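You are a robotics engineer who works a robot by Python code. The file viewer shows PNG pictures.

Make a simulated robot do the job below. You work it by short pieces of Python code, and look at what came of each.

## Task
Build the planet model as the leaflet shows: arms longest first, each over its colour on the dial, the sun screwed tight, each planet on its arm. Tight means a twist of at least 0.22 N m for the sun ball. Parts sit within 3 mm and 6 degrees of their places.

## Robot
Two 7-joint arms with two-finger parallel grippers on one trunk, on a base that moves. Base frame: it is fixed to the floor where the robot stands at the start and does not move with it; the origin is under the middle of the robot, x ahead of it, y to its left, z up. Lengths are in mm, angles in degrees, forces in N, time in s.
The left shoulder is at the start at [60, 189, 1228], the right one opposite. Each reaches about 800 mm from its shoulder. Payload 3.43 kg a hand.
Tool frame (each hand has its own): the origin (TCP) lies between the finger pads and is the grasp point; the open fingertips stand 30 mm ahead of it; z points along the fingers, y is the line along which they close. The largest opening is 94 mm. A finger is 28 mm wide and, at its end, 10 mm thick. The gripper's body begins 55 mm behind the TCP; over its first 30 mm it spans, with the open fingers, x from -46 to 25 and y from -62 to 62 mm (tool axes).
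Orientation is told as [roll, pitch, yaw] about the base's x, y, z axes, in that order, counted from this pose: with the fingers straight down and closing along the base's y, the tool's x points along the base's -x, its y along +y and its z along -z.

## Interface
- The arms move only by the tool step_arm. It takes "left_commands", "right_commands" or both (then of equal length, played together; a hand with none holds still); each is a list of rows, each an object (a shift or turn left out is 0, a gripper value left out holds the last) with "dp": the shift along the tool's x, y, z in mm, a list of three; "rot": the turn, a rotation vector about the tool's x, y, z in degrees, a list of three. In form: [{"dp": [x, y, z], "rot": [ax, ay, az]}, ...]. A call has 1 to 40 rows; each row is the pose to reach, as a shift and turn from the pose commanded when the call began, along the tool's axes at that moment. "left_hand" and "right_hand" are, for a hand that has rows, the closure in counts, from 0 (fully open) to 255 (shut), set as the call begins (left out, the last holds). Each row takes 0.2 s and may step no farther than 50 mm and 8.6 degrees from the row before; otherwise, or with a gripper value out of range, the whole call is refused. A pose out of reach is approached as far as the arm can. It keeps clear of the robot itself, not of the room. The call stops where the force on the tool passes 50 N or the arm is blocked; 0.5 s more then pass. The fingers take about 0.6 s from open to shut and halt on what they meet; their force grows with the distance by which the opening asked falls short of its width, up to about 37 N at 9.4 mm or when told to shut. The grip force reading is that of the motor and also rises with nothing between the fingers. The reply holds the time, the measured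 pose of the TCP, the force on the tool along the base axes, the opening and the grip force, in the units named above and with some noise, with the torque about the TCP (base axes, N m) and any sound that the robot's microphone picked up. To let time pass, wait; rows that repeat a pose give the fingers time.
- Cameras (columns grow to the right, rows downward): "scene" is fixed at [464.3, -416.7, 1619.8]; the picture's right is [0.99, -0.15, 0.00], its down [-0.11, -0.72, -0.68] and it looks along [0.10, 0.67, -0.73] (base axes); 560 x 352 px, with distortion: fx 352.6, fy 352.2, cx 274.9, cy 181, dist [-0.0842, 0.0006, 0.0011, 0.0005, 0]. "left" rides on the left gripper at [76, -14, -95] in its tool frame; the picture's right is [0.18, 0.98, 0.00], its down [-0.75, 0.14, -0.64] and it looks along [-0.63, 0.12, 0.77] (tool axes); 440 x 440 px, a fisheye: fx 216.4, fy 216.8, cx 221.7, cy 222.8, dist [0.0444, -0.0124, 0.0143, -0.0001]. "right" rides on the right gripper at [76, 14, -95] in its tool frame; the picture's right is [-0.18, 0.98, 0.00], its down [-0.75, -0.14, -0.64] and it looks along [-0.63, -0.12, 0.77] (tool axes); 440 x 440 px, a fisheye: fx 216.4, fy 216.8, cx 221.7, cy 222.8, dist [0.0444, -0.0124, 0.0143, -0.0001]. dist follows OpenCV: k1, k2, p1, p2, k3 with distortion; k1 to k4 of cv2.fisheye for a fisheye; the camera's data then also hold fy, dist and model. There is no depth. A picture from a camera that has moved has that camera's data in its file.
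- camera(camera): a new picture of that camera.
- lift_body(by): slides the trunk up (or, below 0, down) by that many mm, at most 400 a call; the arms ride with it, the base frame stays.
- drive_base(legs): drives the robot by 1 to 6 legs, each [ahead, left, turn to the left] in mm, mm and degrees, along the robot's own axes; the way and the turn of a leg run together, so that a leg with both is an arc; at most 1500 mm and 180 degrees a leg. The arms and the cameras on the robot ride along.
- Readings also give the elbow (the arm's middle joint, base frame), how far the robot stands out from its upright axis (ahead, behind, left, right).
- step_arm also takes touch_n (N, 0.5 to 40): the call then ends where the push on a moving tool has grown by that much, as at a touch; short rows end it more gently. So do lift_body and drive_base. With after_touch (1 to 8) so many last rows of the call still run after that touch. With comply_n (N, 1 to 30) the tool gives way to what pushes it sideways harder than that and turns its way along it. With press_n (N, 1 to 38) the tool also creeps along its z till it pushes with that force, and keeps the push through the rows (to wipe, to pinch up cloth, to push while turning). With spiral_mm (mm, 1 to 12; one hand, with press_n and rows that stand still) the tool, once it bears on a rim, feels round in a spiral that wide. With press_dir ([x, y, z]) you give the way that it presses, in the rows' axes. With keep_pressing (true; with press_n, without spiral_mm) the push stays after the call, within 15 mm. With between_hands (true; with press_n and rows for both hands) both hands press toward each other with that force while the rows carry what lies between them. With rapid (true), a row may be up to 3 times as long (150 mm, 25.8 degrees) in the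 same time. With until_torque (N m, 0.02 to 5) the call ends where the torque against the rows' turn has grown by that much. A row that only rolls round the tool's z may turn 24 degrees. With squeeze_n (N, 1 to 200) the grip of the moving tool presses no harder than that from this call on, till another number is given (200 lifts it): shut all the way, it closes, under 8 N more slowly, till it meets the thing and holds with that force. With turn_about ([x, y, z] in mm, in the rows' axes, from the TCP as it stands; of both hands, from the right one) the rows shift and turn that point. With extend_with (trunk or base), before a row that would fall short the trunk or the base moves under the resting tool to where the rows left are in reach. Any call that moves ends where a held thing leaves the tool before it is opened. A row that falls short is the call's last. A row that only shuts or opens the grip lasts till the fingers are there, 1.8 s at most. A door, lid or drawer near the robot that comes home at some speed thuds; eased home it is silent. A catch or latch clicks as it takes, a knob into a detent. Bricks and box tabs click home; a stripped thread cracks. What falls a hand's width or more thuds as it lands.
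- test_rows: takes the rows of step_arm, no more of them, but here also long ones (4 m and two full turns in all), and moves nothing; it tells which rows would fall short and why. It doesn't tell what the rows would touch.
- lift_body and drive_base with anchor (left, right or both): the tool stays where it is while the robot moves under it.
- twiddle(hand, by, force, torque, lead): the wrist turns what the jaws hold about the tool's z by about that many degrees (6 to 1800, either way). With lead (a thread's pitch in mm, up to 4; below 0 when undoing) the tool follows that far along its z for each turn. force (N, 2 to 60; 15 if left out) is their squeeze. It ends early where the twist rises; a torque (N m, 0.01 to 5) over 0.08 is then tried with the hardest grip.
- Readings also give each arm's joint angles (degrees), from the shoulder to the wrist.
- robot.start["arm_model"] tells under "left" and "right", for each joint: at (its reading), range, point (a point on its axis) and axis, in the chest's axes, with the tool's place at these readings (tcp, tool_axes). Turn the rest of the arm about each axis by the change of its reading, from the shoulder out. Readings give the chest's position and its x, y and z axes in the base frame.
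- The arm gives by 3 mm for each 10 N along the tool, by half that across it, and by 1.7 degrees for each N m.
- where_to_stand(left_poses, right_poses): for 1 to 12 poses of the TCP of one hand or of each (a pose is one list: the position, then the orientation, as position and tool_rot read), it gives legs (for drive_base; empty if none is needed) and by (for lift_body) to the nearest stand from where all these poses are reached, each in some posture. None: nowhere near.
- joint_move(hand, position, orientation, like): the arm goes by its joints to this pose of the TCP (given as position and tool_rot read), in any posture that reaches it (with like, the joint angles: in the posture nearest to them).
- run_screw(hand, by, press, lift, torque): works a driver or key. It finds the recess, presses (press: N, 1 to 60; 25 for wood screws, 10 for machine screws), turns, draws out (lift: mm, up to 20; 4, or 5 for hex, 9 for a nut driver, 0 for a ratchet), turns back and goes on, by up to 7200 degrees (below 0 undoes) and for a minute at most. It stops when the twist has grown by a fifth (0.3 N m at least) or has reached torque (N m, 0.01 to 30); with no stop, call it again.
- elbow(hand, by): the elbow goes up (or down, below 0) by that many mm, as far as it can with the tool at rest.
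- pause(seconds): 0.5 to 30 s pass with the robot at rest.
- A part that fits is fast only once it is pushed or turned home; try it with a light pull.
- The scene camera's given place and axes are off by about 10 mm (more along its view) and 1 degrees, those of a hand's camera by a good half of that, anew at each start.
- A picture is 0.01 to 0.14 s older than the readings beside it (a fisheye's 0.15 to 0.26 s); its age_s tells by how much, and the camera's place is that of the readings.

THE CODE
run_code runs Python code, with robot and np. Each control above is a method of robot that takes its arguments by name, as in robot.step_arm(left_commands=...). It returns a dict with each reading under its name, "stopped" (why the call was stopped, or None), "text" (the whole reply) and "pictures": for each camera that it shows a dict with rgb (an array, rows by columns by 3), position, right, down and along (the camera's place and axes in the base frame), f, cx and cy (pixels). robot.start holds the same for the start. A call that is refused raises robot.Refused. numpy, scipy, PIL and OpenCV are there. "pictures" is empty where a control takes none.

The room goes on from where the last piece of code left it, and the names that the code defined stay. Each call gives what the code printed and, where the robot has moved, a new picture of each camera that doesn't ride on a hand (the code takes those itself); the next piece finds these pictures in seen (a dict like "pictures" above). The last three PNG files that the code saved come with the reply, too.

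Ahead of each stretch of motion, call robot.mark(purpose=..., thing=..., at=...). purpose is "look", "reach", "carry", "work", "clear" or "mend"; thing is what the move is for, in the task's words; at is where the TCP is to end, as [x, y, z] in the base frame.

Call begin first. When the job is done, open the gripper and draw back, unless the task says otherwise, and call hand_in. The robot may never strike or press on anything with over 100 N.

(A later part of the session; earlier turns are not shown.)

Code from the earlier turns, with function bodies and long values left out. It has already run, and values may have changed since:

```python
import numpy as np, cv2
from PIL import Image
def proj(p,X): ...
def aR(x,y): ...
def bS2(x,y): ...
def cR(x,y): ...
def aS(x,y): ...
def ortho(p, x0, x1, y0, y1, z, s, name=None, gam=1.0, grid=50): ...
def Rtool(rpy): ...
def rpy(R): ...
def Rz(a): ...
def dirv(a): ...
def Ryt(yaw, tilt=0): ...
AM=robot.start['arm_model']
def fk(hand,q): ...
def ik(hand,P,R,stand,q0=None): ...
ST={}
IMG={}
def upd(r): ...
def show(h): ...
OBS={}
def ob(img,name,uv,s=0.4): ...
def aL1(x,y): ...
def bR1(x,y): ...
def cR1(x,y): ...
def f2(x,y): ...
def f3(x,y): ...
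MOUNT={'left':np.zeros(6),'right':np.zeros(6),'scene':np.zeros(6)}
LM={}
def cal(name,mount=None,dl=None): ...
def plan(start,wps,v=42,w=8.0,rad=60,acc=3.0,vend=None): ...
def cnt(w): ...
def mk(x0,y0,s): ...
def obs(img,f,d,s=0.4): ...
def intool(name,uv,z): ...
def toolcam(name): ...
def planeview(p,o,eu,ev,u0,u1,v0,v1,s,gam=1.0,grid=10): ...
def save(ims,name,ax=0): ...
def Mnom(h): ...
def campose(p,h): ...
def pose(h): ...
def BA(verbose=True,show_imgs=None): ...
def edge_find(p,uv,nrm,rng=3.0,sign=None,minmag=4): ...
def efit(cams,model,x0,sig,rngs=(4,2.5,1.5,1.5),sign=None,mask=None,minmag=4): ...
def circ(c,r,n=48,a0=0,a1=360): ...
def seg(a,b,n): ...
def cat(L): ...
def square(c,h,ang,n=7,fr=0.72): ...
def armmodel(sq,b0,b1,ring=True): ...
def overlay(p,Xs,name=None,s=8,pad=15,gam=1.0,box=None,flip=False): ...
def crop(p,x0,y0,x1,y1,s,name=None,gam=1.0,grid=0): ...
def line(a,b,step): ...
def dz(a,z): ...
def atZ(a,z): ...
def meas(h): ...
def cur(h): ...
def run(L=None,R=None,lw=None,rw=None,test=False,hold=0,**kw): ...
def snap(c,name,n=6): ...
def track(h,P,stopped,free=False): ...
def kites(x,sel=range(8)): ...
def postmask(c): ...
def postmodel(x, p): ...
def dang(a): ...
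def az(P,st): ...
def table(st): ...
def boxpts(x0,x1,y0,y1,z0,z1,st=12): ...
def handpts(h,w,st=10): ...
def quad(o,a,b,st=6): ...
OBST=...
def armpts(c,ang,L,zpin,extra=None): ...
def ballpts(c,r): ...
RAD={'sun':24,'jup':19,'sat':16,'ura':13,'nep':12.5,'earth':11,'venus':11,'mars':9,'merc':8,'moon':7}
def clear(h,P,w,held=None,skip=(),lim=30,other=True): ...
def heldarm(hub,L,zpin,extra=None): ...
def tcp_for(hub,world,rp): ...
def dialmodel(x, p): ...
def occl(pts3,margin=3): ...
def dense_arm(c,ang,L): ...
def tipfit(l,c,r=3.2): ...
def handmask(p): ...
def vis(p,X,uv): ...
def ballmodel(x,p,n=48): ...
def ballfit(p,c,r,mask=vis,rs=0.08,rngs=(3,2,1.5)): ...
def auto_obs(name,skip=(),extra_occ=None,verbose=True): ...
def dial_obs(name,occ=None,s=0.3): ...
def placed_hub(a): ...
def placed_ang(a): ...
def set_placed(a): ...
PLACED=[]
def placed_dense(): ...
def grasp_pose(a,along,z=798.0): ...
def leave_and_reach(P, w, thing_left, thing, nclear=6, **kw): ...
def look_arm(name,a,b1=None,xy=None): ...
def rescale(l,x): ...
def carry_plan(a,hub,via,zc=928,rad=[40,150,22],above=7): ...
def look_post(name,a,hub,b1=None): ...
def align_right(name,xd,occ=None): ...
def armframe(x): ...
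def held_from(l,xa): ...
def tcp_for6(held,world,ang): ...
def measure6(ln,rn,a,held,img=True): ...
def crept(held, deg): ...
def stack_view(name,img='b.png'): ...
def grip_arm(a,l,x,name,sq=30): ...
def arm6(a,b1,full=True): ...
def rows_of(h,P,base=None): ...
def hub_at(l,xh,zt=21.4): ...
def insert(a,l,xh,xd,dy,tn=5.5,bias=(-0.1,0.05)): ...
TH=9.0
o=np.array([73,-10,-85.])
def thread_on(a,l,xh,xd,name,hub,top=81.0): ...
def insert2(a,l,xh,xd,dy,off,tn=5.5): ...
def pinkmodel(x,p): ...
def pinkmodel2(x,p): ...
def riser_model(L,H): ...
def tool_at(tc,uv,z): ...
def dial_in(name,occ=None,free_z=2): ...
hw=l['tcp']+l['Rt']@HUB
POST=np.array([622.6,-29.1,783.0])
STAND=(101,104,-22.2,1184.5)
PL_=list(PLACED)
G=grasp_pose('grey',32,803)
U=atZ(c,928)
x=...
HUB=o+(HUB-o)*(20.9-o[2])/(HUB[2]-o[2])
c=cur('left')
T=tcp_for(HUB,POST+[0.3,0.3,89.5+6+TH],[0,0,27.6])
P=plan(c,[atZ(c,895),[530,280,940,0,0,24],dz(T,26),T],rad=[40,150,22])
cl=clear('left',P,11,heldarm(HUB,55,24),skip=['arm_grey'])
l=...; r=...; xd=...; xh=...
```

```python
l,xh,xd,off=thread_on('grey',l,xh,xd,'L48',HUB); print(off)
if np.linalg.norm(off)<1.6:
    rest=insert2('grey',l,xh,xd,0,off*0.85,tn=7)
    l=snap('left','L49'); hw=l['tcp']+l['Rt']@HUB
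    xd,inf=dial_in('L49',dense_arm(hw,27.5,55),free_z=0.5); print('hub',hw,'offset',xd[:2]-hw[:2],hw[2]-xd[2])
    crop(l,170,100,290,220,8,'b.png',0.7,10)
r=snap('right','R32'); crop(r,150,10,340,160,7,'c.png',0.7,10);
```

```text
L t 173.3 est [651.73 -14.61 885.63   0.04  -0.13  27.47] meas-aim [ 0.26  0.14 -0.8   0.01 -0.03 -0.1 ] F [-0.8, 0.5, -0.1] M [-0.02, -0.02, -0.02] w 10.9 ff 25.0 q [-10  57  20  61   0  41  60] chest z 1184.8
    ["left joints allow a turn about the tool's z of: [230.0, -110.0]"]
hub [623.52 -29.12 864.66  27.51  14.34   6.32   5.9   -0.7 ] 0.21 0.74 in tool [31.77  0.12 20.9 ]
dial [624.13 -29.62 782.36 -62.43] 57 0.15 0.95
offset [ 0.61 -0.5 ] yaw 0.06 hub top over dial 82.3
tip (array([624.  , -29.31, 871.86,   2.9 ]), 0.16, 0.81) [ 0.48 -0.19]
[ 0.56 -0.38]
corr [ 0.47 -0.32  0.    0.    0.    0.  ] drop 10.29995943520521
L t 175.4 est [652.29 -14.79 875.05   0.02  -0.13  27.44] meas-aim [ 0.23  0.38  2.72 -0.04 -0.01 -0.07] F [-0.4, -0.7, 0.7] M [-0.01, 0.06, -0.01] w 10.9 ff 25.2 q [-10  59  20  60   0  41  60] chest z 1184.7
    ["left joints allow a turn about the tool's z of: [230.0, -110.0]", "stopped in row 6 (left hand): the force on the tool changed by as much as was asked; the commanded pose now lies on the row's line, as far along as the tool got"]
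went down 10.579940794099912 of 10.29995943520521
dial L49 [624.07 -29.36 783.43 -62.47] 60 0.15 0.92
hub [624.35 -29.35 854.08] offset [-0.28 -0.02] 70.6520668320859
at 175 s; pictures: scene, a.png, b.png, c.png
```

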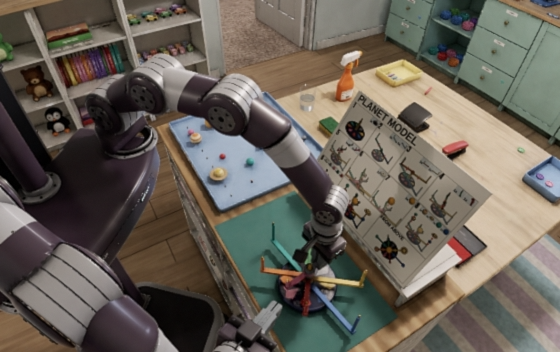

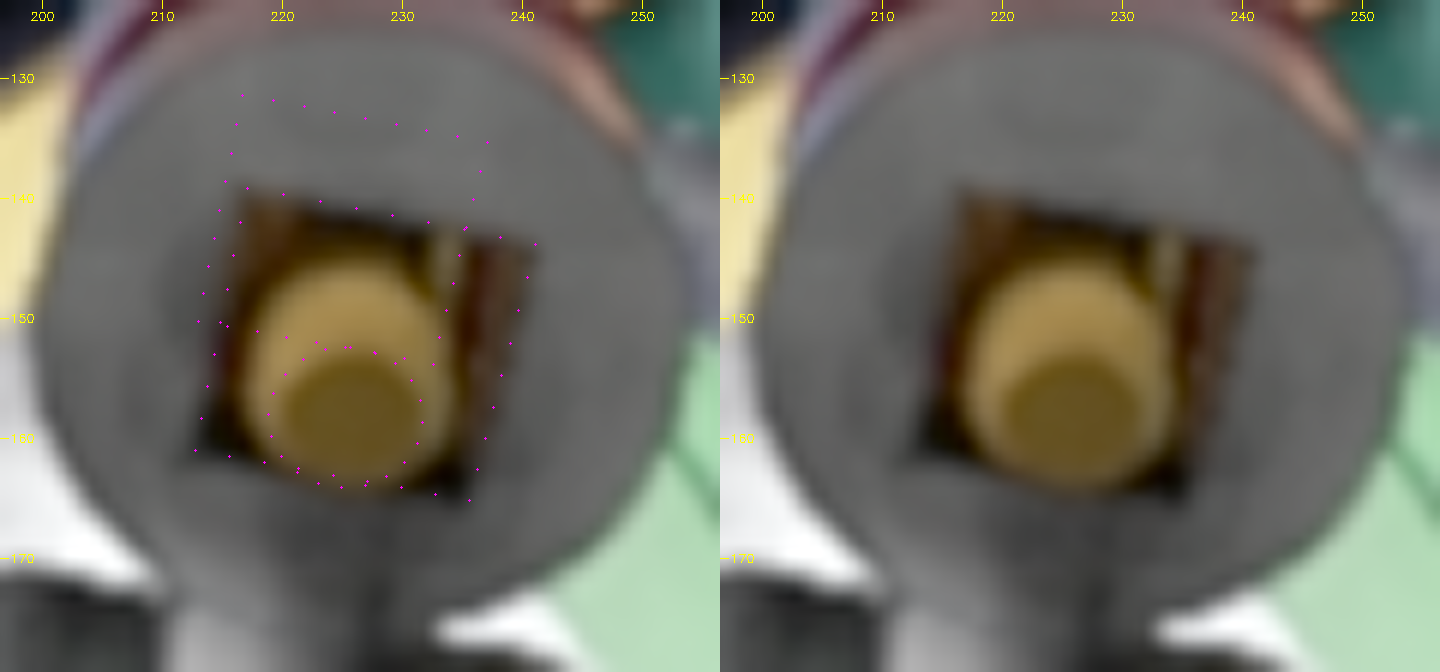

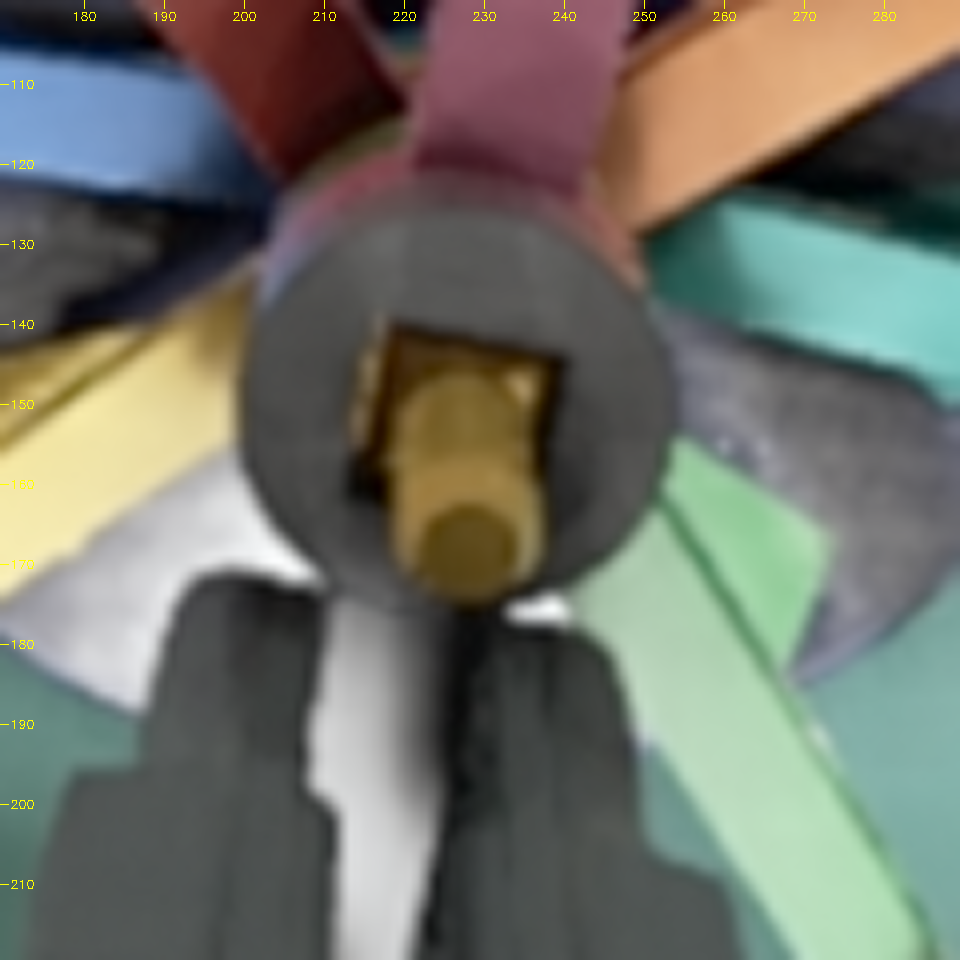

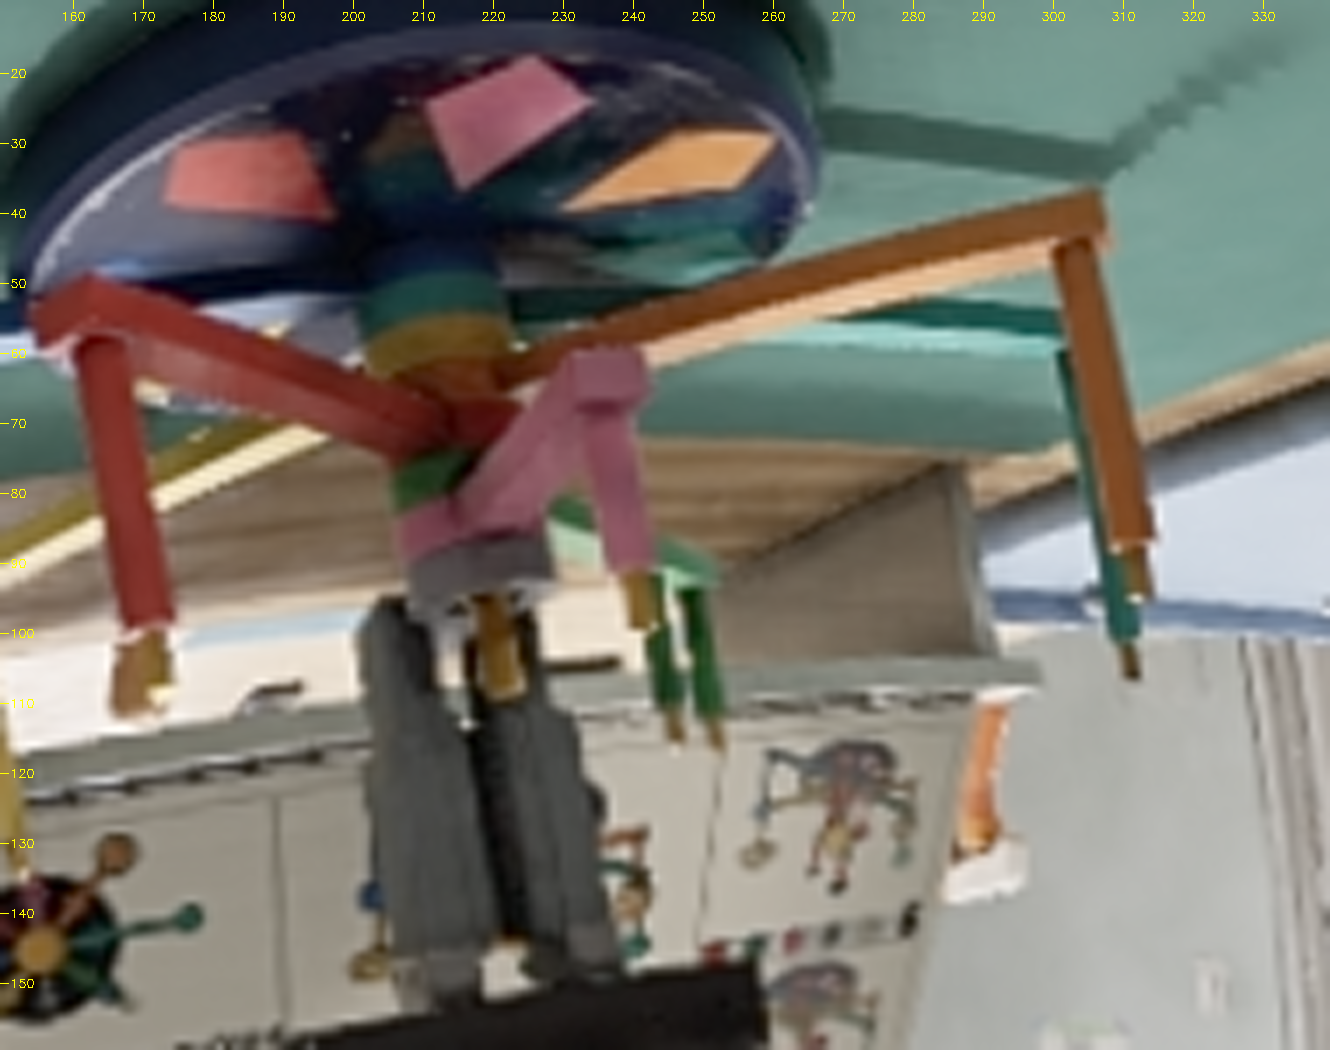

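```python
def washmodel(x,p): return cat([circ(x[:3],x[3],40),circ(x[:3],x[4],16)])
for n in('L30','L35','L34','L16','L25','L5'):
    p=cal(n); X=washmodel(np.r_[LM['washer'],14,4],p)[0]
    if vis(p,X,proj(p,X)).mean()<0.9: print(n,'hidden'); continue
    xw,inf=efit(p,washmodel,np.r_[LM['washer'],14,4],[4,4,0,1,1],rngs=(5,3,1.5,1.5),mask=vis); print(n,xw,inf['mad'],inf['inl']); ob(n,'washer',proj(p,xw[:3])[0],0.3)
for n in('L9','L16','L21','L25','L30','L34','L35','L45'): auto_obs(n,skip=['grey'] if n!='L45' else [])
l35=cal('L35'); xw,inf=efit(l35,washmodel,np.r_[LM['washer'],14,4],[4,4,0,1,1],rngs=(5,3,1.5,1.5),mask=vis)
save([planeview(l35,np.r_[xw[:2],z],dirv(-68.7),-dirv(21.3),-40,40,-45,30,8,1.0) for z in(766.6,774,782)],'a.png',1)
for yw in(21,30,40):
  for tl in(18,22,26,30):
    P_=np.r_[LM['washer'][:2],766.6]+8*dirv(yw+180)-Ryt(yw,tl)@[14,0,30]
    q,e_,er=ik('left',P_,Ryt(yw,tl),STAND); print(yw,tl,q.round(),round(e_,1),round(er,1))
```

```text
L30 [659.65 727.28 773.88  14.91   3.86] 0.17 0.87
L35 [659.4  728.02 773.88  14.61   3.88] 0.1 1.0
L34 [659.77 726.19 773.88  15.02   3.37] 0.09 1.0
L16 [660.49 725.49 773.88  14.96   3.83] 0.14 0.98
L25 hidden
L5 hidden
L9 ['nep 1.7']
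L16 ['mars 2.0', 'nep 3.3']
L21 ['nep 1.8', 'ura 3.5']
L25 ['nep 1.1']
L30 ['moon 4.0']
L34 ['nep(rej 0.72)']
L35 []
L45 ['grey 1.9', 'jup 1.8', 'mars 1.8', 'sun(rej 0.62)', 'ura 1.4', 'venus(rej 0.72)']
21 18 [ 73. 109. -12.  20.  12.  46. -36.] 10.0 2.4
21 22 [ 73. 109. -12.  20.  15.  45. -39.] 3.4 0.8
21 26 [ 74.  99.  -2.  27.  23.  35. -48.] 0.0 0.0
21 30 [ 75.  91.   8.  30.  33.  29. -58.] 0.0 0.0
30 18 [ 72. 109. -12.  20.   8.  45. -24.] 7.7 1.8
30 22 [ 72. 109. -12.  20.  11.  43. -27.] 0.2 0.0
30 26 [ 73.  94.   2.  32.  19.  29. -35.] 0.0 0.0
30 30 [ 73.  87.  13.  33.  29.  22. -46.] 0.0 0.0
40 18 [ 71. 109. -12.  20.   4.  45. -10.] 6.1 1.4
40 22 [ 71. 101.  -5.  26.   5.  36. -12.] 0.0 0.0
40 26 [ 71.  92.   4.  35.   9.  24. -17.] 0.0 0.0
40 30 [ 71.  86.  11.  38.  17.  16. -24.] 0.0 0.0
at 175 s; pictures: a.png
```

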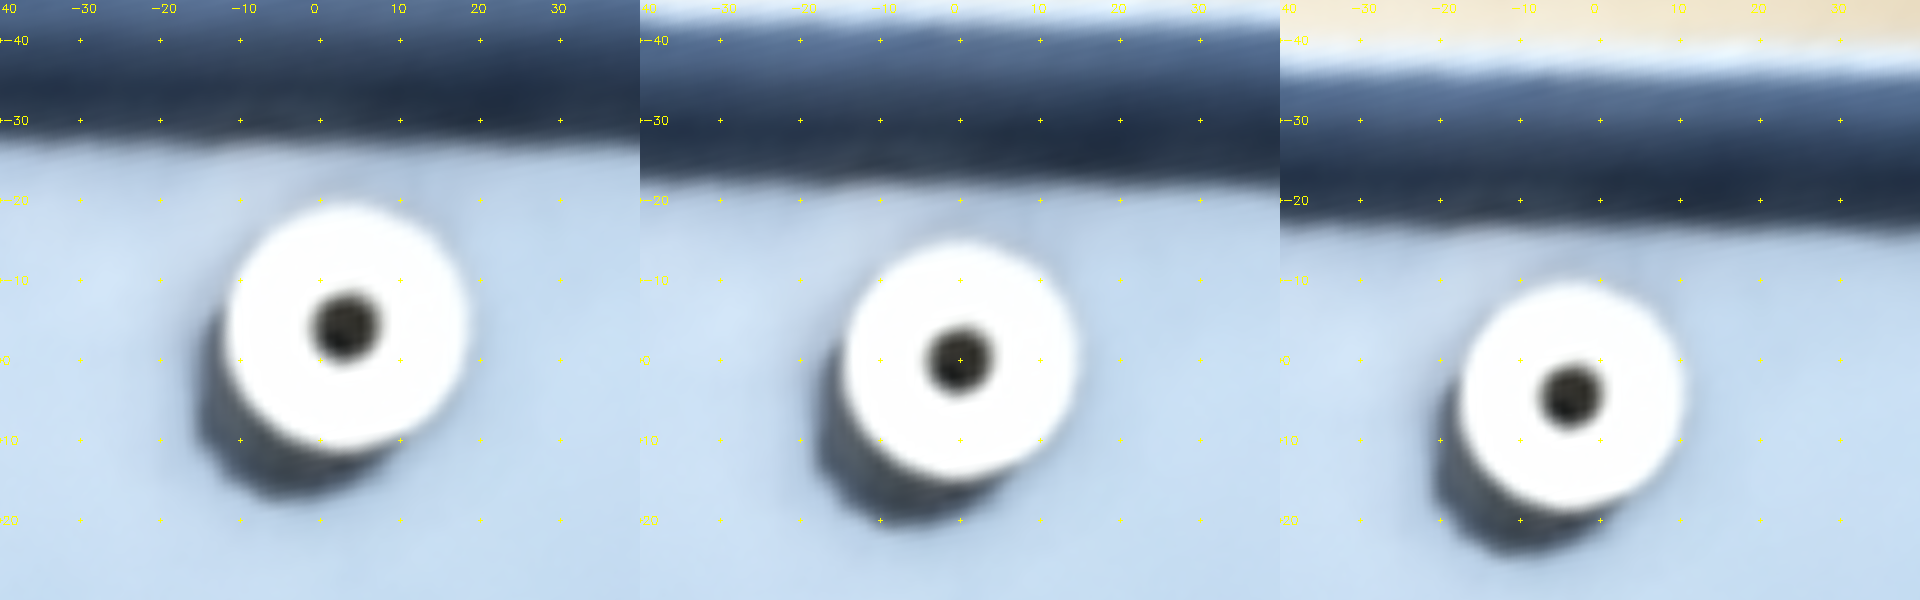

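```python
print(OBST.keys()); print({k:np.round(v,1) for k,v in LM.items()}); print(RAD); print(MOUNT)
p=robot.camera(camera='scene')['pictures']['scene']
crop(p,0,0,560,352,3,'a.png')
```

```text
dict_keys(['leaflet', 'post', 'arm_teal', 'arm_yel', 'arm_or', 'arm_red', 'arm_green', 'arm_pink', 'arm_grey', 'sun', 'jup', 'sat', 'ura', 'nep', 'earth', 'venus', 'mars', 'merc', 'moon', 'glass', 'arm_blue'])
{'bl_i': array([636.6, -51.2, 782.6]), 'bl_o': array([657. , -89.9, 782.6]), 'bluebase': array([464.5, 464. , 769.2]), 'bluehub': array([524.2, 310.9, 775.6]), 'bluepin': array([464.7, 464.4, 863.4]), 'earth': array([457.6, 768.8, 779.6]), 'gr_o': array([645.5,  43.9, 782.6]), 'greenbase': array([554.7, 648.1, 772.6]), 'greenhub': array([517. , 723.1, 775.6]), 'greenpin': array([555.4, 647.2, 818.4]), 'greybase': array([460.8, 568.4, 771.2]), 'greyhub': array([411.7, 550.2, 775.6]), 'greypin': array([463. , 569.9, 801.8]), 'gy_i': array([648.5, -12.6, 782.6]), 'gy_o': array([689.2,   9.2, 782.6]), 'jup': array([346.6, 588.9, 788.3]), 'mars': array([436.8, 488.9, 776. ]), 'mat1': array([393.2, 203.3, 762.3]), 'mat2': array([659.8, 302.8, 762.3]), 'mat3': array([ 831.3, -150.2,  762.3]), 'merc': array([742.3, 542.4, 775.7]), 'moon': array([481.3, 688.4, 775.6]), 'moonbase': array([567.8, 623.2, 771.3]), 'moonpin': array([567.1, 622.4, 818.5]), 'nep': array([577.4, 520.1, 780.8]), 'or_i': array([595.7, -16.7, 782.6]), 'or_o': array([553.2,  -3.5, 782.5]), 'orbase': array([679.1, 427.3, 771.1]), 'orhub': array([578.2, 368.4, 775.6]), 'orpin': array([678.6, 427.2, 836.4]), 'peg1': array([311.2, 682.9, 769.8]), 'peg2': array([366.4, 538.1, 769.8]), 'peg3': array([382. , 496. , 769.8]), 'peg4': array([400. , 449.6, 769.8]), 'peg5': array([436.8, 351.9, 769.8]), 'peg6': array([452.7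, 309.8, 769.8]), 'pegB': array([524.6, 358. , 771.4]), 'pinkbase': array([559.2, 796.6, 771.1]), 'pinkhub': array([624.4, 825.9, 775.6]), 'pinkpin': array([561.7, 796.4, 807. ]), 'pk_i': array([597.6, -38.2, 782.6]), 'pk_o': array([558.2, -59.1, 782.6]), 'rd_i': array([614.8, -52.8, 782.6]), 'rd_o': array([601.4, -94.7, 782.6]), 'redbase': array([678.7, 508.1, 772.2]), 'redhub': array([584.8, 473. , 775.6]), 'redpin': array([677.2, 507.9, 826.9]), 'sat': array([419.2, 398.2, 783.9]), 'sun': array([406.6, 678.4, 790.8]), 'tealbase': array([606.5, 696.1, 772.1]), 'tealhub': array([670.8, 561.4, 775.6]), 'tealpin': array([608.2, 695.7, 854.1]), 'tl_i': array([610. ,   0.6, 782.6]), 'tl_o': array([589.3,  38.7, 782.6]), 'top': array([624.3, -27.1, 872.7]), 'ura': array([529.7, 443.1, 780. ]), 'venus': array([327.5, 640.9, 777.2]), 'washer': array([659. , 726.2, 773.9]), 'yelbase': array([480.8, 620.4, 769.4]), 'yelhub': array([528. , 495.7, 775.6]), 'yelpin': array([481.2, 619.8, 843.5]), 'gr_i': array([632.2,   2.6, 782.6]), 'mat4': array([ 566.2, -251.3,  762.3]), 'ye_i': array([649.9, -34.2, 782.6]), 'ye_o': array([693.5, -47.3, 782.6]), 'K0': array([649.7, -75.9, 783.2]), 'K1': array([676.7, -43.6, 783.2]), 'K2': array([673. ,  -1.6, 783.2]), 'K3': array([640.7,  25.5, 783.2]), 'K4': array([598.7,  21.8, 783.2]), 'K5': array([571.6, -10.5, 783.2]), 'K6': array([575.2, -52.5, 783.2]), 'K7': array([607.6, -79.6, 783.2])}
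{'sun': 25.4, 'jup': 20.3, 'sat': 17, 'ura': 14.2, 'nep': 14.3, 'earth': 12, 'venus': 11.6, 'mars': 10, 'merc': 9.5, 'moon': 7.4}
{'left': array([ 3.03, -4.  , 10.93, -0.52,  0.33, -0.66]), 'right': array([ 4.59, -5.37, 10.91, -0.28, -0.18,  0.15]), 'scene': array([  6.33,   4.09, -15.4 ,  -0.34,   0.86,   0.54])}
at 175 s; pictures: a.png
```

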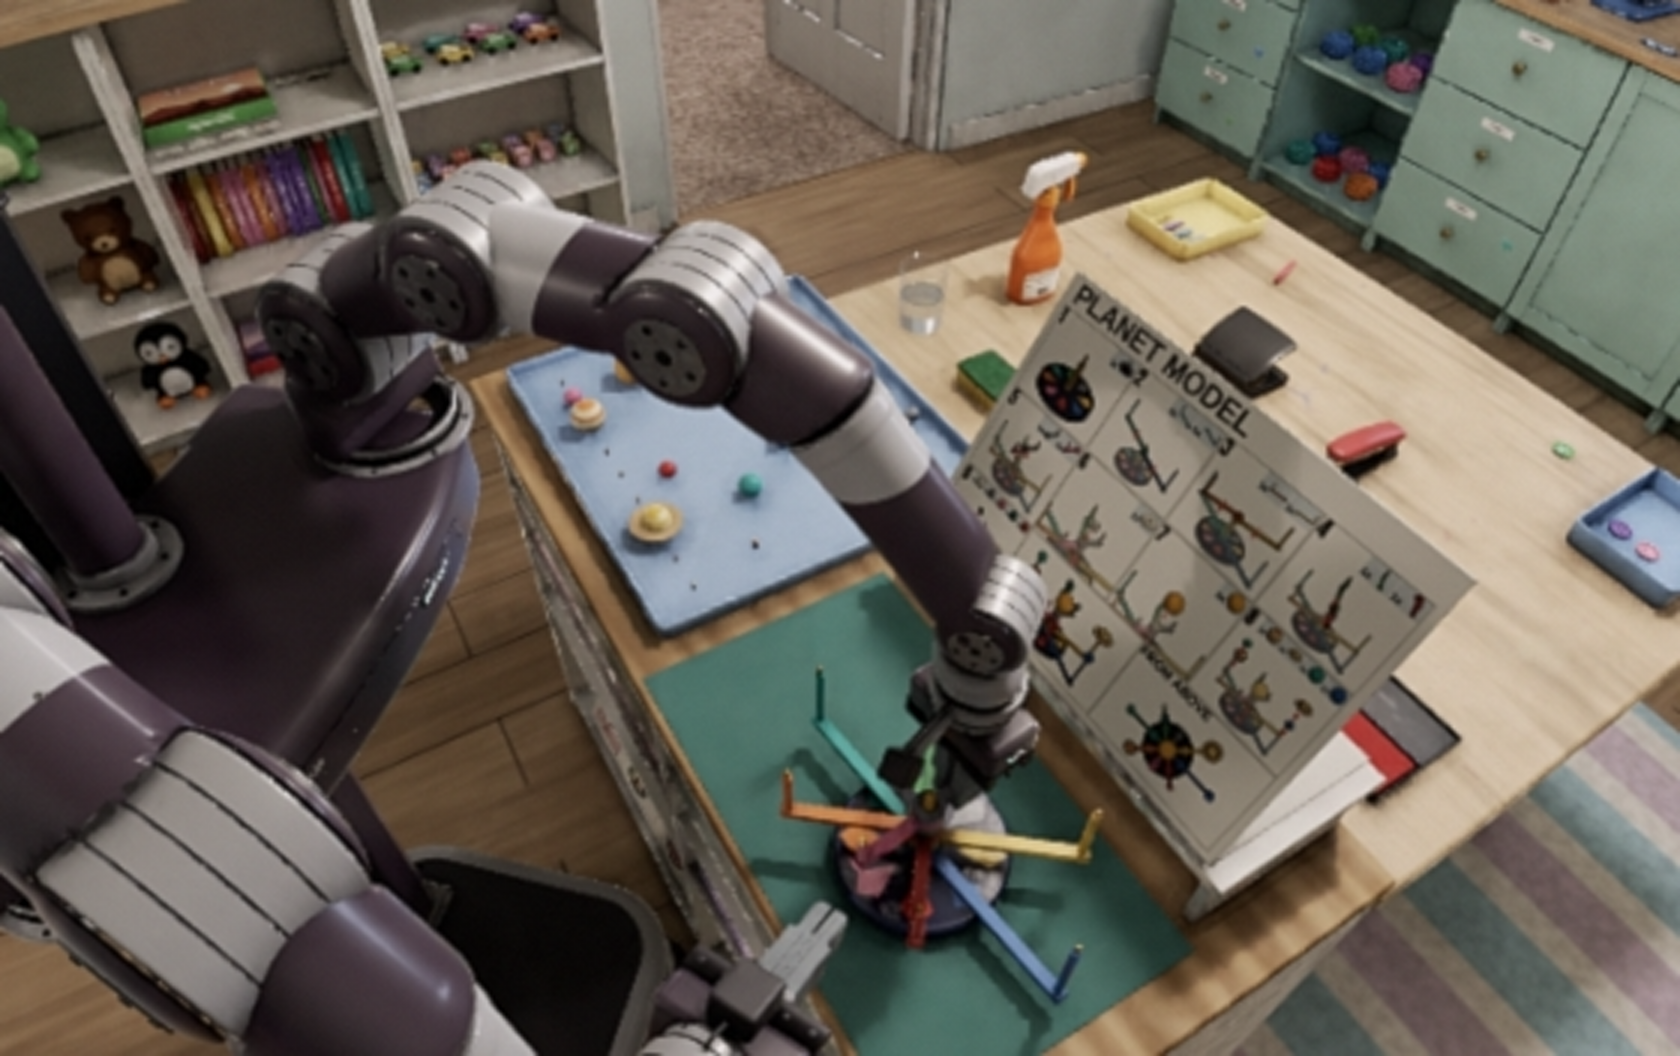

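```python
sd=BA(verbose=False)
for k in ['washer','sun','jup','sat','ura','nep','earth','venus','mars','merc','moon','top']:
    print(k,np.round(LM[k],1),np.round(sd[k],1))
print(MOUNT); print(list(IMG.keys()))
```

```text
washer [660.  726.9 773.8] [0.5 0.6 1.2]
sun [406.6 678.7 790.8] [0.6 0.8 1.6]
jup [346.6 589.  788.4] [0.5 0.6 1.3]
sat [419.2 398.2 783.9] [0.5 0.5 1.2]
ura [529.6 442.7 780.1] [0.4 0.4 1.2]
nep [577.4 519.9 780.7] [0.3 0.4 1.2]
earth [457.8 769.2 779.4] [1.1 2.6 3.7]
venus [327.4 641.  777.2] [0.6 0.8 1.9]
mars [436.8 488.9 775.8] [0.4 0.4 1.2]
merc [742.6 542.5 775.5] [0.8 0.8 1.4]
moon [481.6 689.5 774. ] [0.6 0.5 1.5]
top [624.4 -27.6 872.8] [0.5 0.6 1.2]
{'left': array([ 2.87, -3.37, 11.05, -0.45,  0.35, -0.63]), 'right': array([ 4.34, -5.07, 10.67, -0.27, -0.19,  0.14]), 'scene': array([  6.36,   3.96, -16.34,  -0.35,   0.87,   0.55])}
['S0', 'L0', 'R0', 'L1', 'R1', 'L2', 'R2', 'L3', 'L4', 'R3', 'L5', 'L6', 'R4', 'L7', 'L8', 'R5', 'L9', 'L10', 'L11', 'R6', 'L12', 'L13', 'R7', 'L14', 'R8', 'L15', 'R9', 'L16', 'R10', 'L17', 'L18', 'R11', 'L19', 'R12', 'L20', 'R13', 'L21', 'L22', 'L23', 'R14', 'L24', 'R15', 'R16', 'L25', 'R17', 'L26', 'L27', 'R18', 'L28', 'R19', 'R20', 'L29', 'L30', 'R21', 'L31', 'L32', 'R22', 'L33', 'R23', 'L34', 'R24', 'L35', 'L36', 'L37', 'L38', 'L39', 'L40', 'R25', 'L41', 'R26', 'L42', 'R27', 'L43', 'R28', 'L44', 'R29', 'L45', 'R30', 'L46', 'L47', 'R31', 'L48', 'L49', 'R32']
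at 175 s; pictures: none, as the robot has not moved
```

```python
ims=[]
for nm in IMG:
    if nm[0]=='L':
        p=cal(nm); d=np.linalg.norm(LM['washer']-p['position']); uv=proj(p,LM['washer'])[0]
        if (LM['washer']-p['position'])@p['along']>0 and 10<uv[0]<430 and 10<uv[1]<430 and d<420: print(nm,round(d),uv.round(),'sun',round(np.linalg.norm(LM['sun']-p['position'])),proj(p,LM['sun'])[0].round())
def look(nm,X,r,s=None,px=500,gam=0.8):
    p=cal(nm) if isinstance(nm,str) else nm; X=np.array(X,float)
    v=X-p['position']; D=np.linalg.norm(v); v/=D; e1=np.cross(v,[0,0,1.]); 
    if np.linalg.norm(e1)<0.2: e1=np.cross(v,-p['down'])
    e1/=np.linalg.norm(e1); e2=np.cross(v,e1)
    return planeview(p,X,e1,e2,-r,r,-r,r,px/(2*r),gam,0)[:px,:px]
print([ (k) for k in OBS if k[1]=='washer'])
names=[k[0] for k in OBS if k[1]=='washer' and k[0][0]=='L']
save([look(n,LM['washer'],50,px=480) for n in names[-4:]],'a.png',1)
```

```text
L9 210 [134. 273.] sun 322 [334. 329.]
L10 209 [137. 276.] sun 322 [339. 329.]
L16 287 [ 18. 250.] sun 250 [235. 325.]
L17 285 [ 17. 256.] sun 248 [237. 331.]
L21 402 [356. 325.] sun 378 [504. 231.]
L22 401 [360. 328.] sun 377 [510. 233.]
L25 311 [361. 300.] sun 289 [538. 138.]
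L26 310 [365. 304.] sun 290 [546. 142.]
L30 196 [367. 232.] sun 147 [10. 83.]
L31 193 [372. 238.] sun 141 [ 1. 87.]
L34 303 [359. 219.] sun 346 [499.  59.]
L35 233 [114. 161.] sun 230 [ 227. -135.]
L36 178 [ 72. 196.] sun 188 [ 223. -288.]
L37 171 [ 66. 204.] sun 183 [ 224. -322.]
L38 171 [ 66. 203.] sun 183 [ 225. -322.]
L45 364 [235. 344.] sun 183 [373. 248.]
L46 363 [234. 348.] sun 179 [374. 254.]
[('S0', 'washer'), ('L0', 'washer'), ('L1', 'washer'), ('L2', 'washer'), ('L5', 'washer'), ('L30', 'washer'), ('L35', 'washer'), ('L34', 'washer'), ('L16', 'washer')]
at 175 s; pictures: a.png
```

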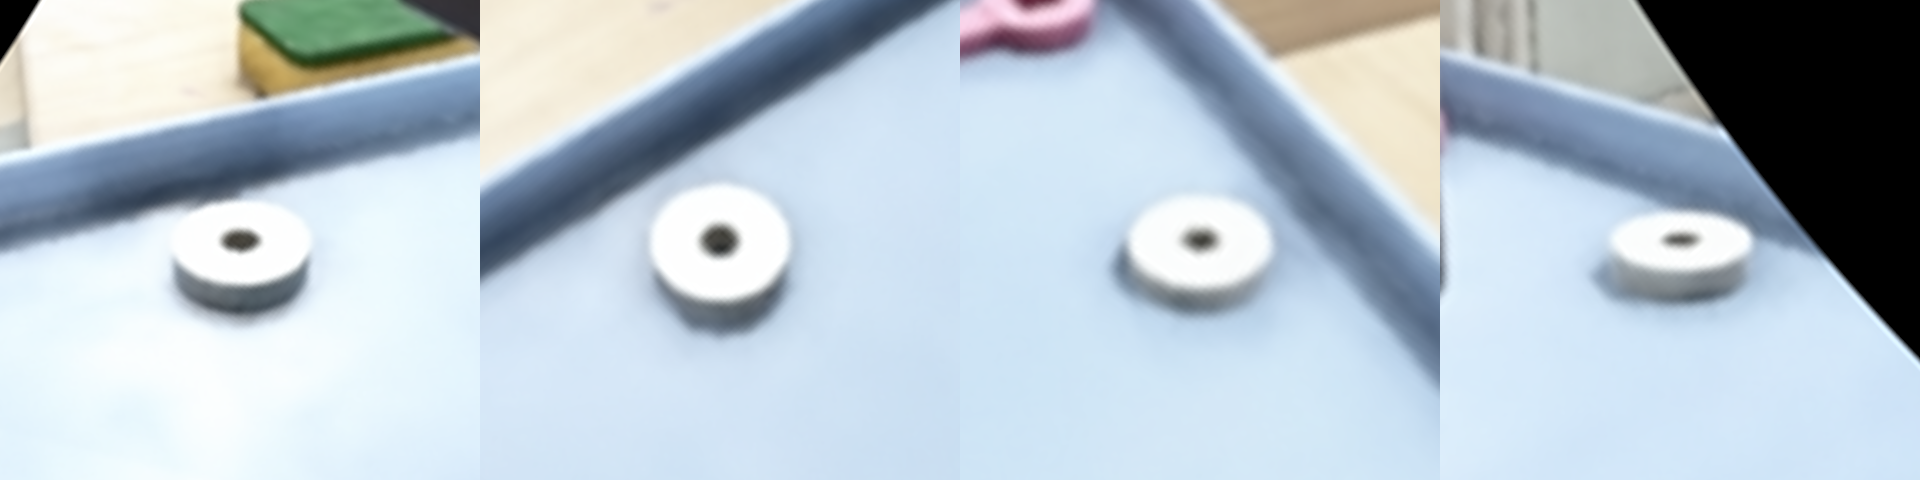

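```python
A_=np.array([684,271,852.]);B_=np.array([830,-114,851.]);C_=np.array([967,-63,1111.])
eu=(B_-A_)/np.linalg.norm(B_-A_); ev=(B_-C_); ev-=eu*(ev@eu); Hh=np.linalg.norm(ev); ev/=Hh; o=A_-ev*Hh; Wd=np.linalg.norm(B_-A_)
cen=o+eu*Wd/2+ev*Hh/2; nrm=np.cross(eu,ev)
sc=[]
for nm in IMG:
    p=cal(nm); v=cen-p['position']; D=np.linalg.norm(v); uv=proj(p,cen)[0]
    if v@p['along']>0 and 0<uv[0]<p['rgb'].shape[1] and 0<uv[1]<p['rgb'].shape[0]: sc.append((round(abs(v@nrm)/D*(p['f']/D)**2,3),nm,uv.round()))
print(sorted(sc,key=lambda t:-t[0])[:10])
best=sorted(sc,key=lambda t:-t[0])[0][1]
Image.fromarray(planeview(cal(best),o,eu,ev,0,Wd,0,Hh,4,0.8,0)).save('a.png')
r=snap('right','R33'); crop(np.asarray(r['rgb'])[::-1,::-1],110,280,355,440,7,'b.png',0.7)
```

```text
[(np.float64(0.656), 'L32', array([ 23., 361.])), (np.float64(0.624), 'L18', array([392., 375.])), (np.float64(0.611), 'L33', array([ 13., 385.])), (np.float64(0.588), 'L19', array([400., 402.])), (np.float64(0.5), 'L47', array([203., 407.])), (np.float64(0.48), 'L48', array([203., 426.])), (np.float64(0.468), 'L49', array([204., 435.])), (np.float64(0.36), 'L40', array([193., 393.])), (np.float64(0.326), 'L41', array([195., 423.])), (np.float64(0.32), 'L42', array([195., 426.]))]
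at 175 s; pictures: a.png, b.png
```

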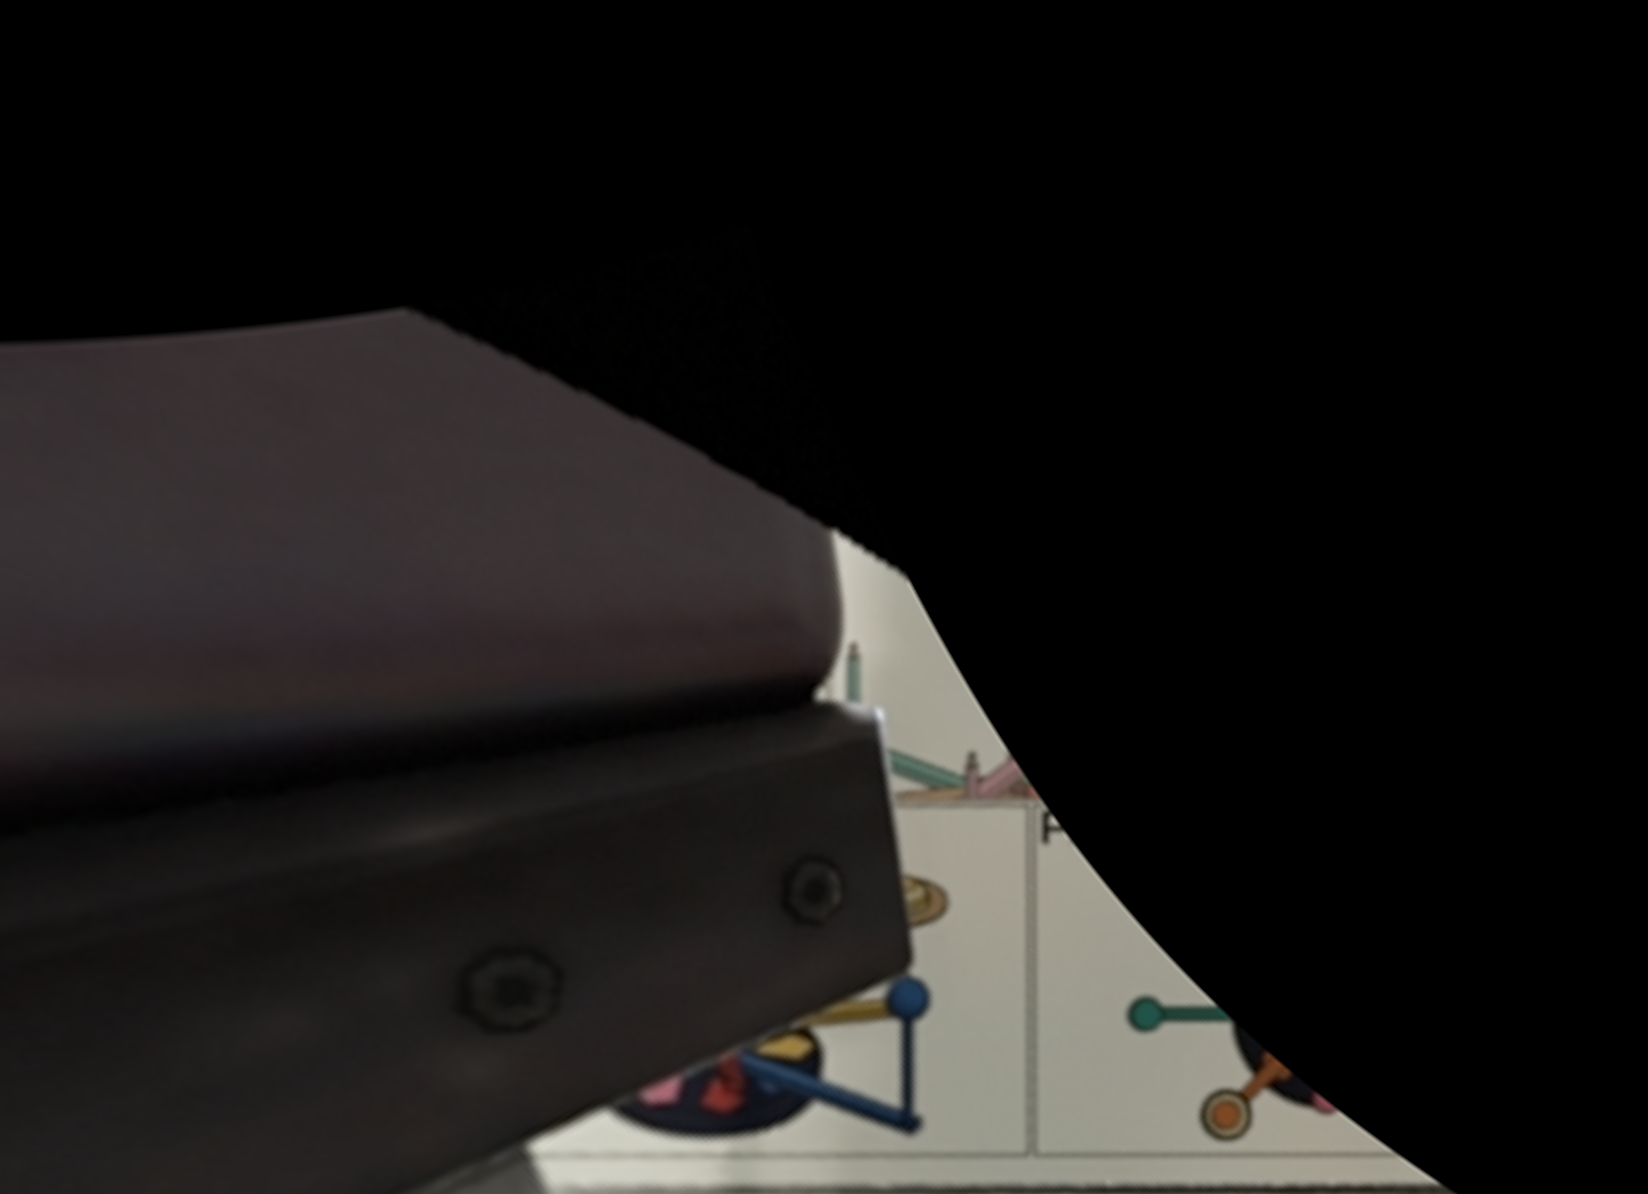

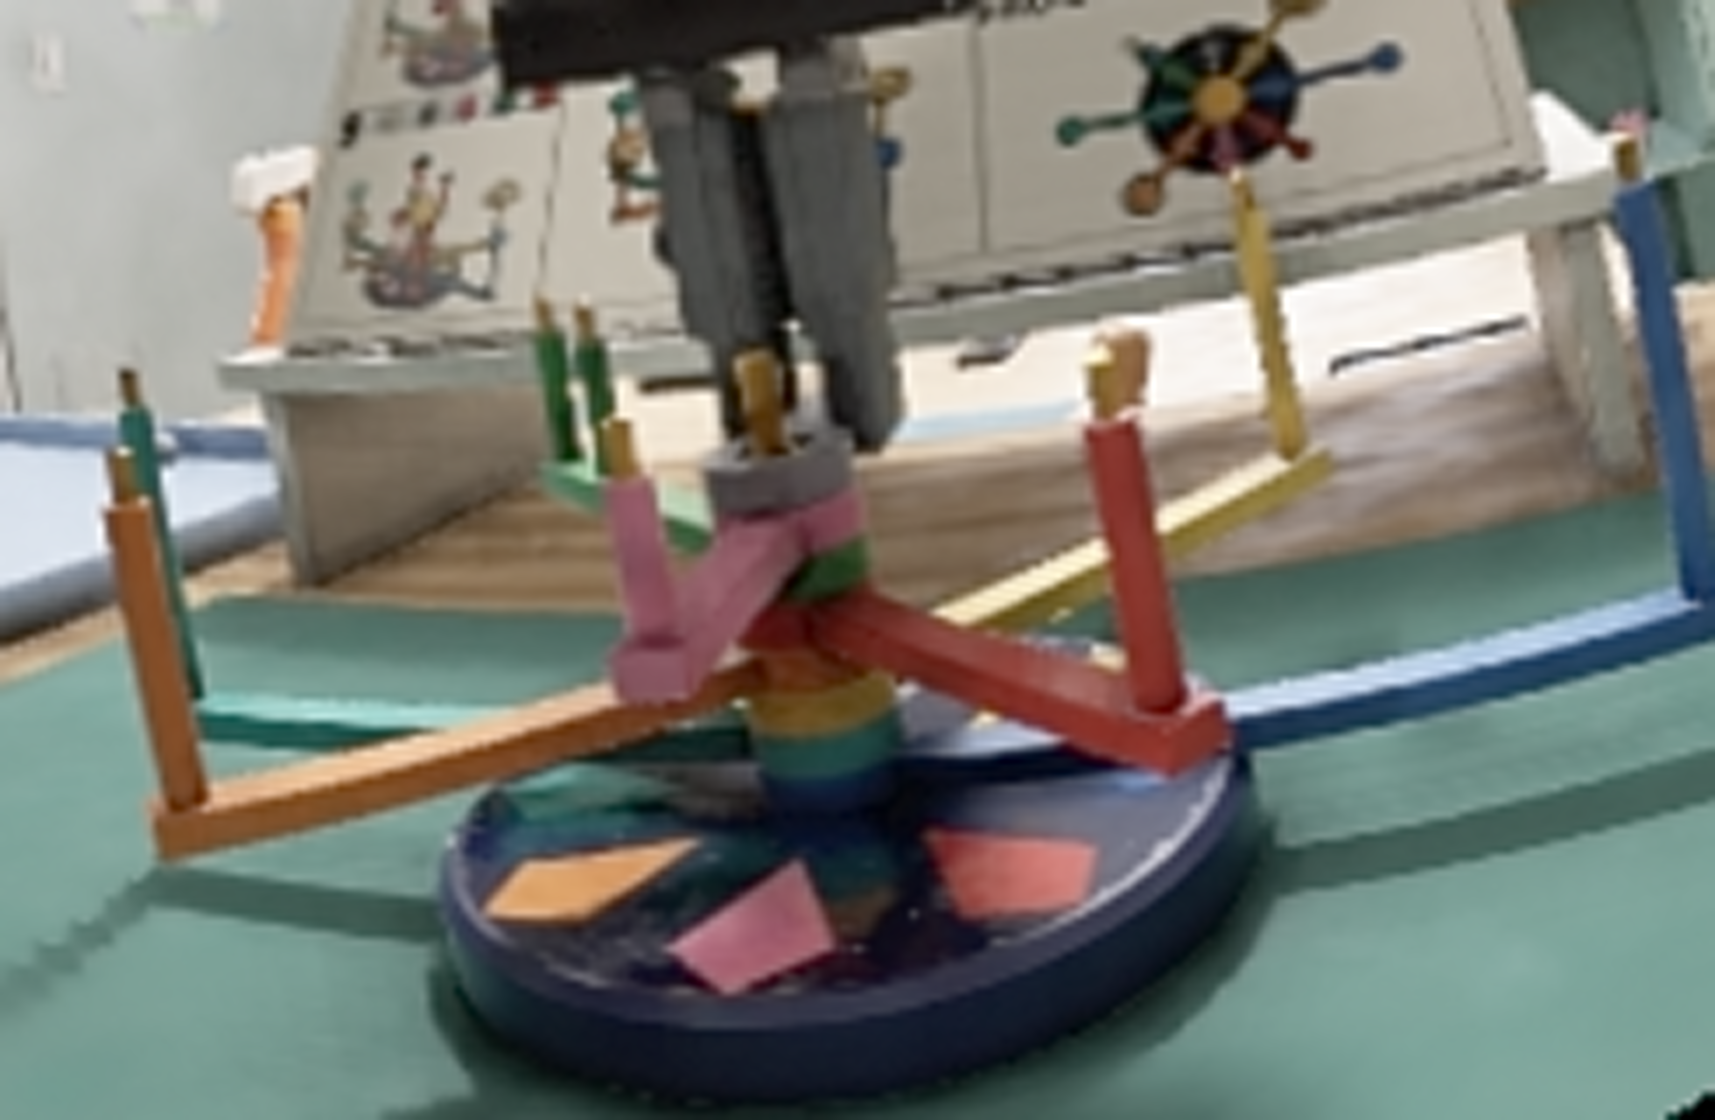

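```python
print(ST['chest position'],ST['robot x, y, heading'],ST['trunk travel left (down, up)'],ST['left_joint angles'],AM['left']['range'])
W0=LM['washer']+[-1,-1.5,0]
def washpose(yaw,tilt,ahead=7.5,c=W0,floor=766.6):
    R=Ryt(yaw,tilt); corner=np.r_[c[:2]-ahead*dirv(yaw)[:2],floor]
    return np.r_[corner-R@[14,0,30],0,-tilt,yaw]
for z in (1060,1100,1140,1184.5,1230,1280):
    out=[]
    for yaw in (21,30,40):
        for t in range(8,40):
            P=washpose(yaw,t); q,e,a=ik('left',P[:3],Rtool(P[3:]),(101,104,-22.2,z))
            if e<0.3 and a<0.2: out.append((yaw,t,np.round(q).astype(int).tolist())); break
    print(z,out)
```

```text
[102.8, 105.2, 1184.7] [99.7, 106.1, -22.1] [-757.0, 233.0] [-10.1, 58.9, 19.9, 60.3, -0.1, 40.7, 60.1] [[-129.0, 129.0], [-18.0, 155.0], [-26.0, 95.0], [2.0, 147.0], [-164.0, 164.0], [-115.0, 55.0], [-172.0, 172.0]]
1060 [(21, 17, [72, 85, -5, 32, 10, 53, -34]), (30, 16, [71, 84, -4, 32, 7, 53, -22]), (40, 15, [70, 89, -12, 36, 3, 53, -9])]
1100 [(21, 18, [73, 91, -5, 28, 11, 50, -35]), (30, 16, [71, 96, -12, 28, 6, 53, -22]), (40, 16, [70, 91, -6, 28, 3, 50, -10])]
1140 [(21, 20, [73, 98, -7, 25, 13, 47, -37]), (30, 18, [72, 104, -12, 20, 8, 52, -23]), (40, 18, [70, 97, -6, 26, 4, 45, -10])]
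1184.5 [(21, 24, [74, 109, -11, 20, 18, 43, -41]), (30, 22, [72, 109, -12, 20, 11, 43, -26]), (40, 21, [71, 109, -12, 20, 4, 43, -11])]
1230 [(21, 32, [75, 111, -7, 21, 33, 31, -57]), (30, 29, [73, 109, -6, 23, 22, 28, -38]), (40, 27, [71, 110, -8, 23, 8, 29, -15])]
1280 [(40, 38, [72, 119, -7, 18, 27, 13, -34])]
at 175 s; pictures: none, as the robot has not moved
```

```python
set_placed('grey') if 'grey' not in PLACED else None
for k in RAD: OBST[k]=ballpts(LM[k]+[-0.5,-0.8,0],RAD[k])
OBST['sat']=np.vstack([OBST['sat'],circ(LM['sat'],30,60)[0]])
c=cur('left'); G=washpose(30,24); pre=dz(G,32); pre[:2]-=6*dirv(30)[:2]
P=plan(c,[atZ(c,945),np.r_[618,280,945,0,-12,30],np.r_[G[:2]-[16,30],905,0,-24,30],pre],rad=[30,120,50])
print(G,len(P)); clear('left',P,42,skip=('arm_grey','post','arm_pink','arm_green'),lim=45); clear('left',P[4:],42,lim=45); clear('left',P[:5],26,lim=30); run(P,test=True)
print(np.round(P,0))
```

```text
[653.03 721.9  799.7    0.   -24.    30.  ] 23
clearance 23 rows {'arm_yel': (40.9, 1), 'arm_or': (32.6, 1), 'arm_red': (24.7, 1)}
clearance 19 rows {'post': (32.6, 1), 'arm_green': (4.5, 1), 'arm_pink': (40.7, 1), 'arm_grey': (7.8, 1)}
clearance 5 rows {'post': (12.1, 1), 'arm_red': (22.3, 1), 'arm_green': (14.5, 1), 'arm_pink': (9.2, 1), 'arm_grey': (6.5, 1)}
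23 rows every row is in reach
[[652. -15. 882.   0.  -0.  27.]
 [652. -15. 903.   0.  -0.  27.]
 [652.  -8. 936.   0.  -0.  27.]
 [647.  31. 945.   0.  -2.  28.]
 [642.  73. 945.   0.  -4.  28.]
 [637. 114. 945.   0.  -5.  29.]
 [632. 156. 945.   0.  -7.  29.]
 [628. 197. 945.   0.  -9.  29.]
 [625. 239. 944.   0. -10.  30.]
 [623. 281. 942.   0. -12.  30.]
 [622. 323. 940.   0. -13.  30.]
 [622. 365. 937.   0. -14.  30.]
 [624. 406. 933.   0. -16.  30.]
 [626. 448. 929.   0. -17.  30.]
 [628. 490. 925.   0. -18.  30.]
 [630. 531. 921.   0. -19.  30.]
 [632. 573. 917.   0. -21.  30.]
 [633. 615. 913.   0. -22.  30.]
 [636. 656. 908.   0. -23.  30.]
 [639. 692. 887.   0. -24.  30.]
 [644. 709. 858.   0. -24.  30.]
 [647. 717. 838.   0. -24.  30.]
 [648. 719. 832.   0. -24.  30.]]
at 175 s; pictures: scene
```

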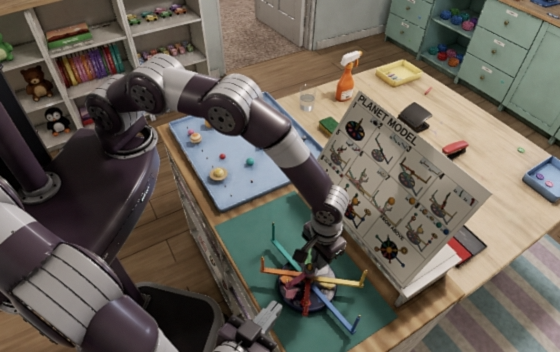

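```python
r=leave_and_reach(P,28,'grey arm','washer')
l=snap('left','L50'); stack_view('R34','b.png')
overlay(l,washmodel(np.r_[W0,14.5,4.0],l)[0],'a.png',5,70,0.8)
```

```text
L t 175.9 est [652.41 -14.5  874.77   0.04  -0.12  27.45] meas-aim [ 0.47  1.05 -1.02  0.07  0.04  0.02] F [-0.7, -0.4, -0.2] M [-0.01, -0.02, 0.0] w 27.9 ff 0.1 q [-10  59  20  60   0  41  60] chest z 1184.8
    ['left_mean force: [0.27, -0.14, 0.12]', 'right_mean force: [0.19, 0.08, 0.05]', "left joints allow a turn about the tool's z of: [230.0, -110.0]"]
L t 181.5 est [645.59 720.33 830.84  -0.04 -23.83  30.05] meas-aim [-2.36  1.5  -0.9  -0.07  0.29  0.09] F [-0.5, 0.4, 0.9] M [-0.02, 0.0, 0.02] w 27.9 ff 0.1 q [ 73  83   6  42  18  28 -35] chest z 1185.1
    ["left joints allow a turn about the tool's z of: [140.0, -200.0]"]
dial R [623.14 -27.53 784.27 -62.38] 81 0.09
at 182 s; pictures: scene, b.png, a.png
```

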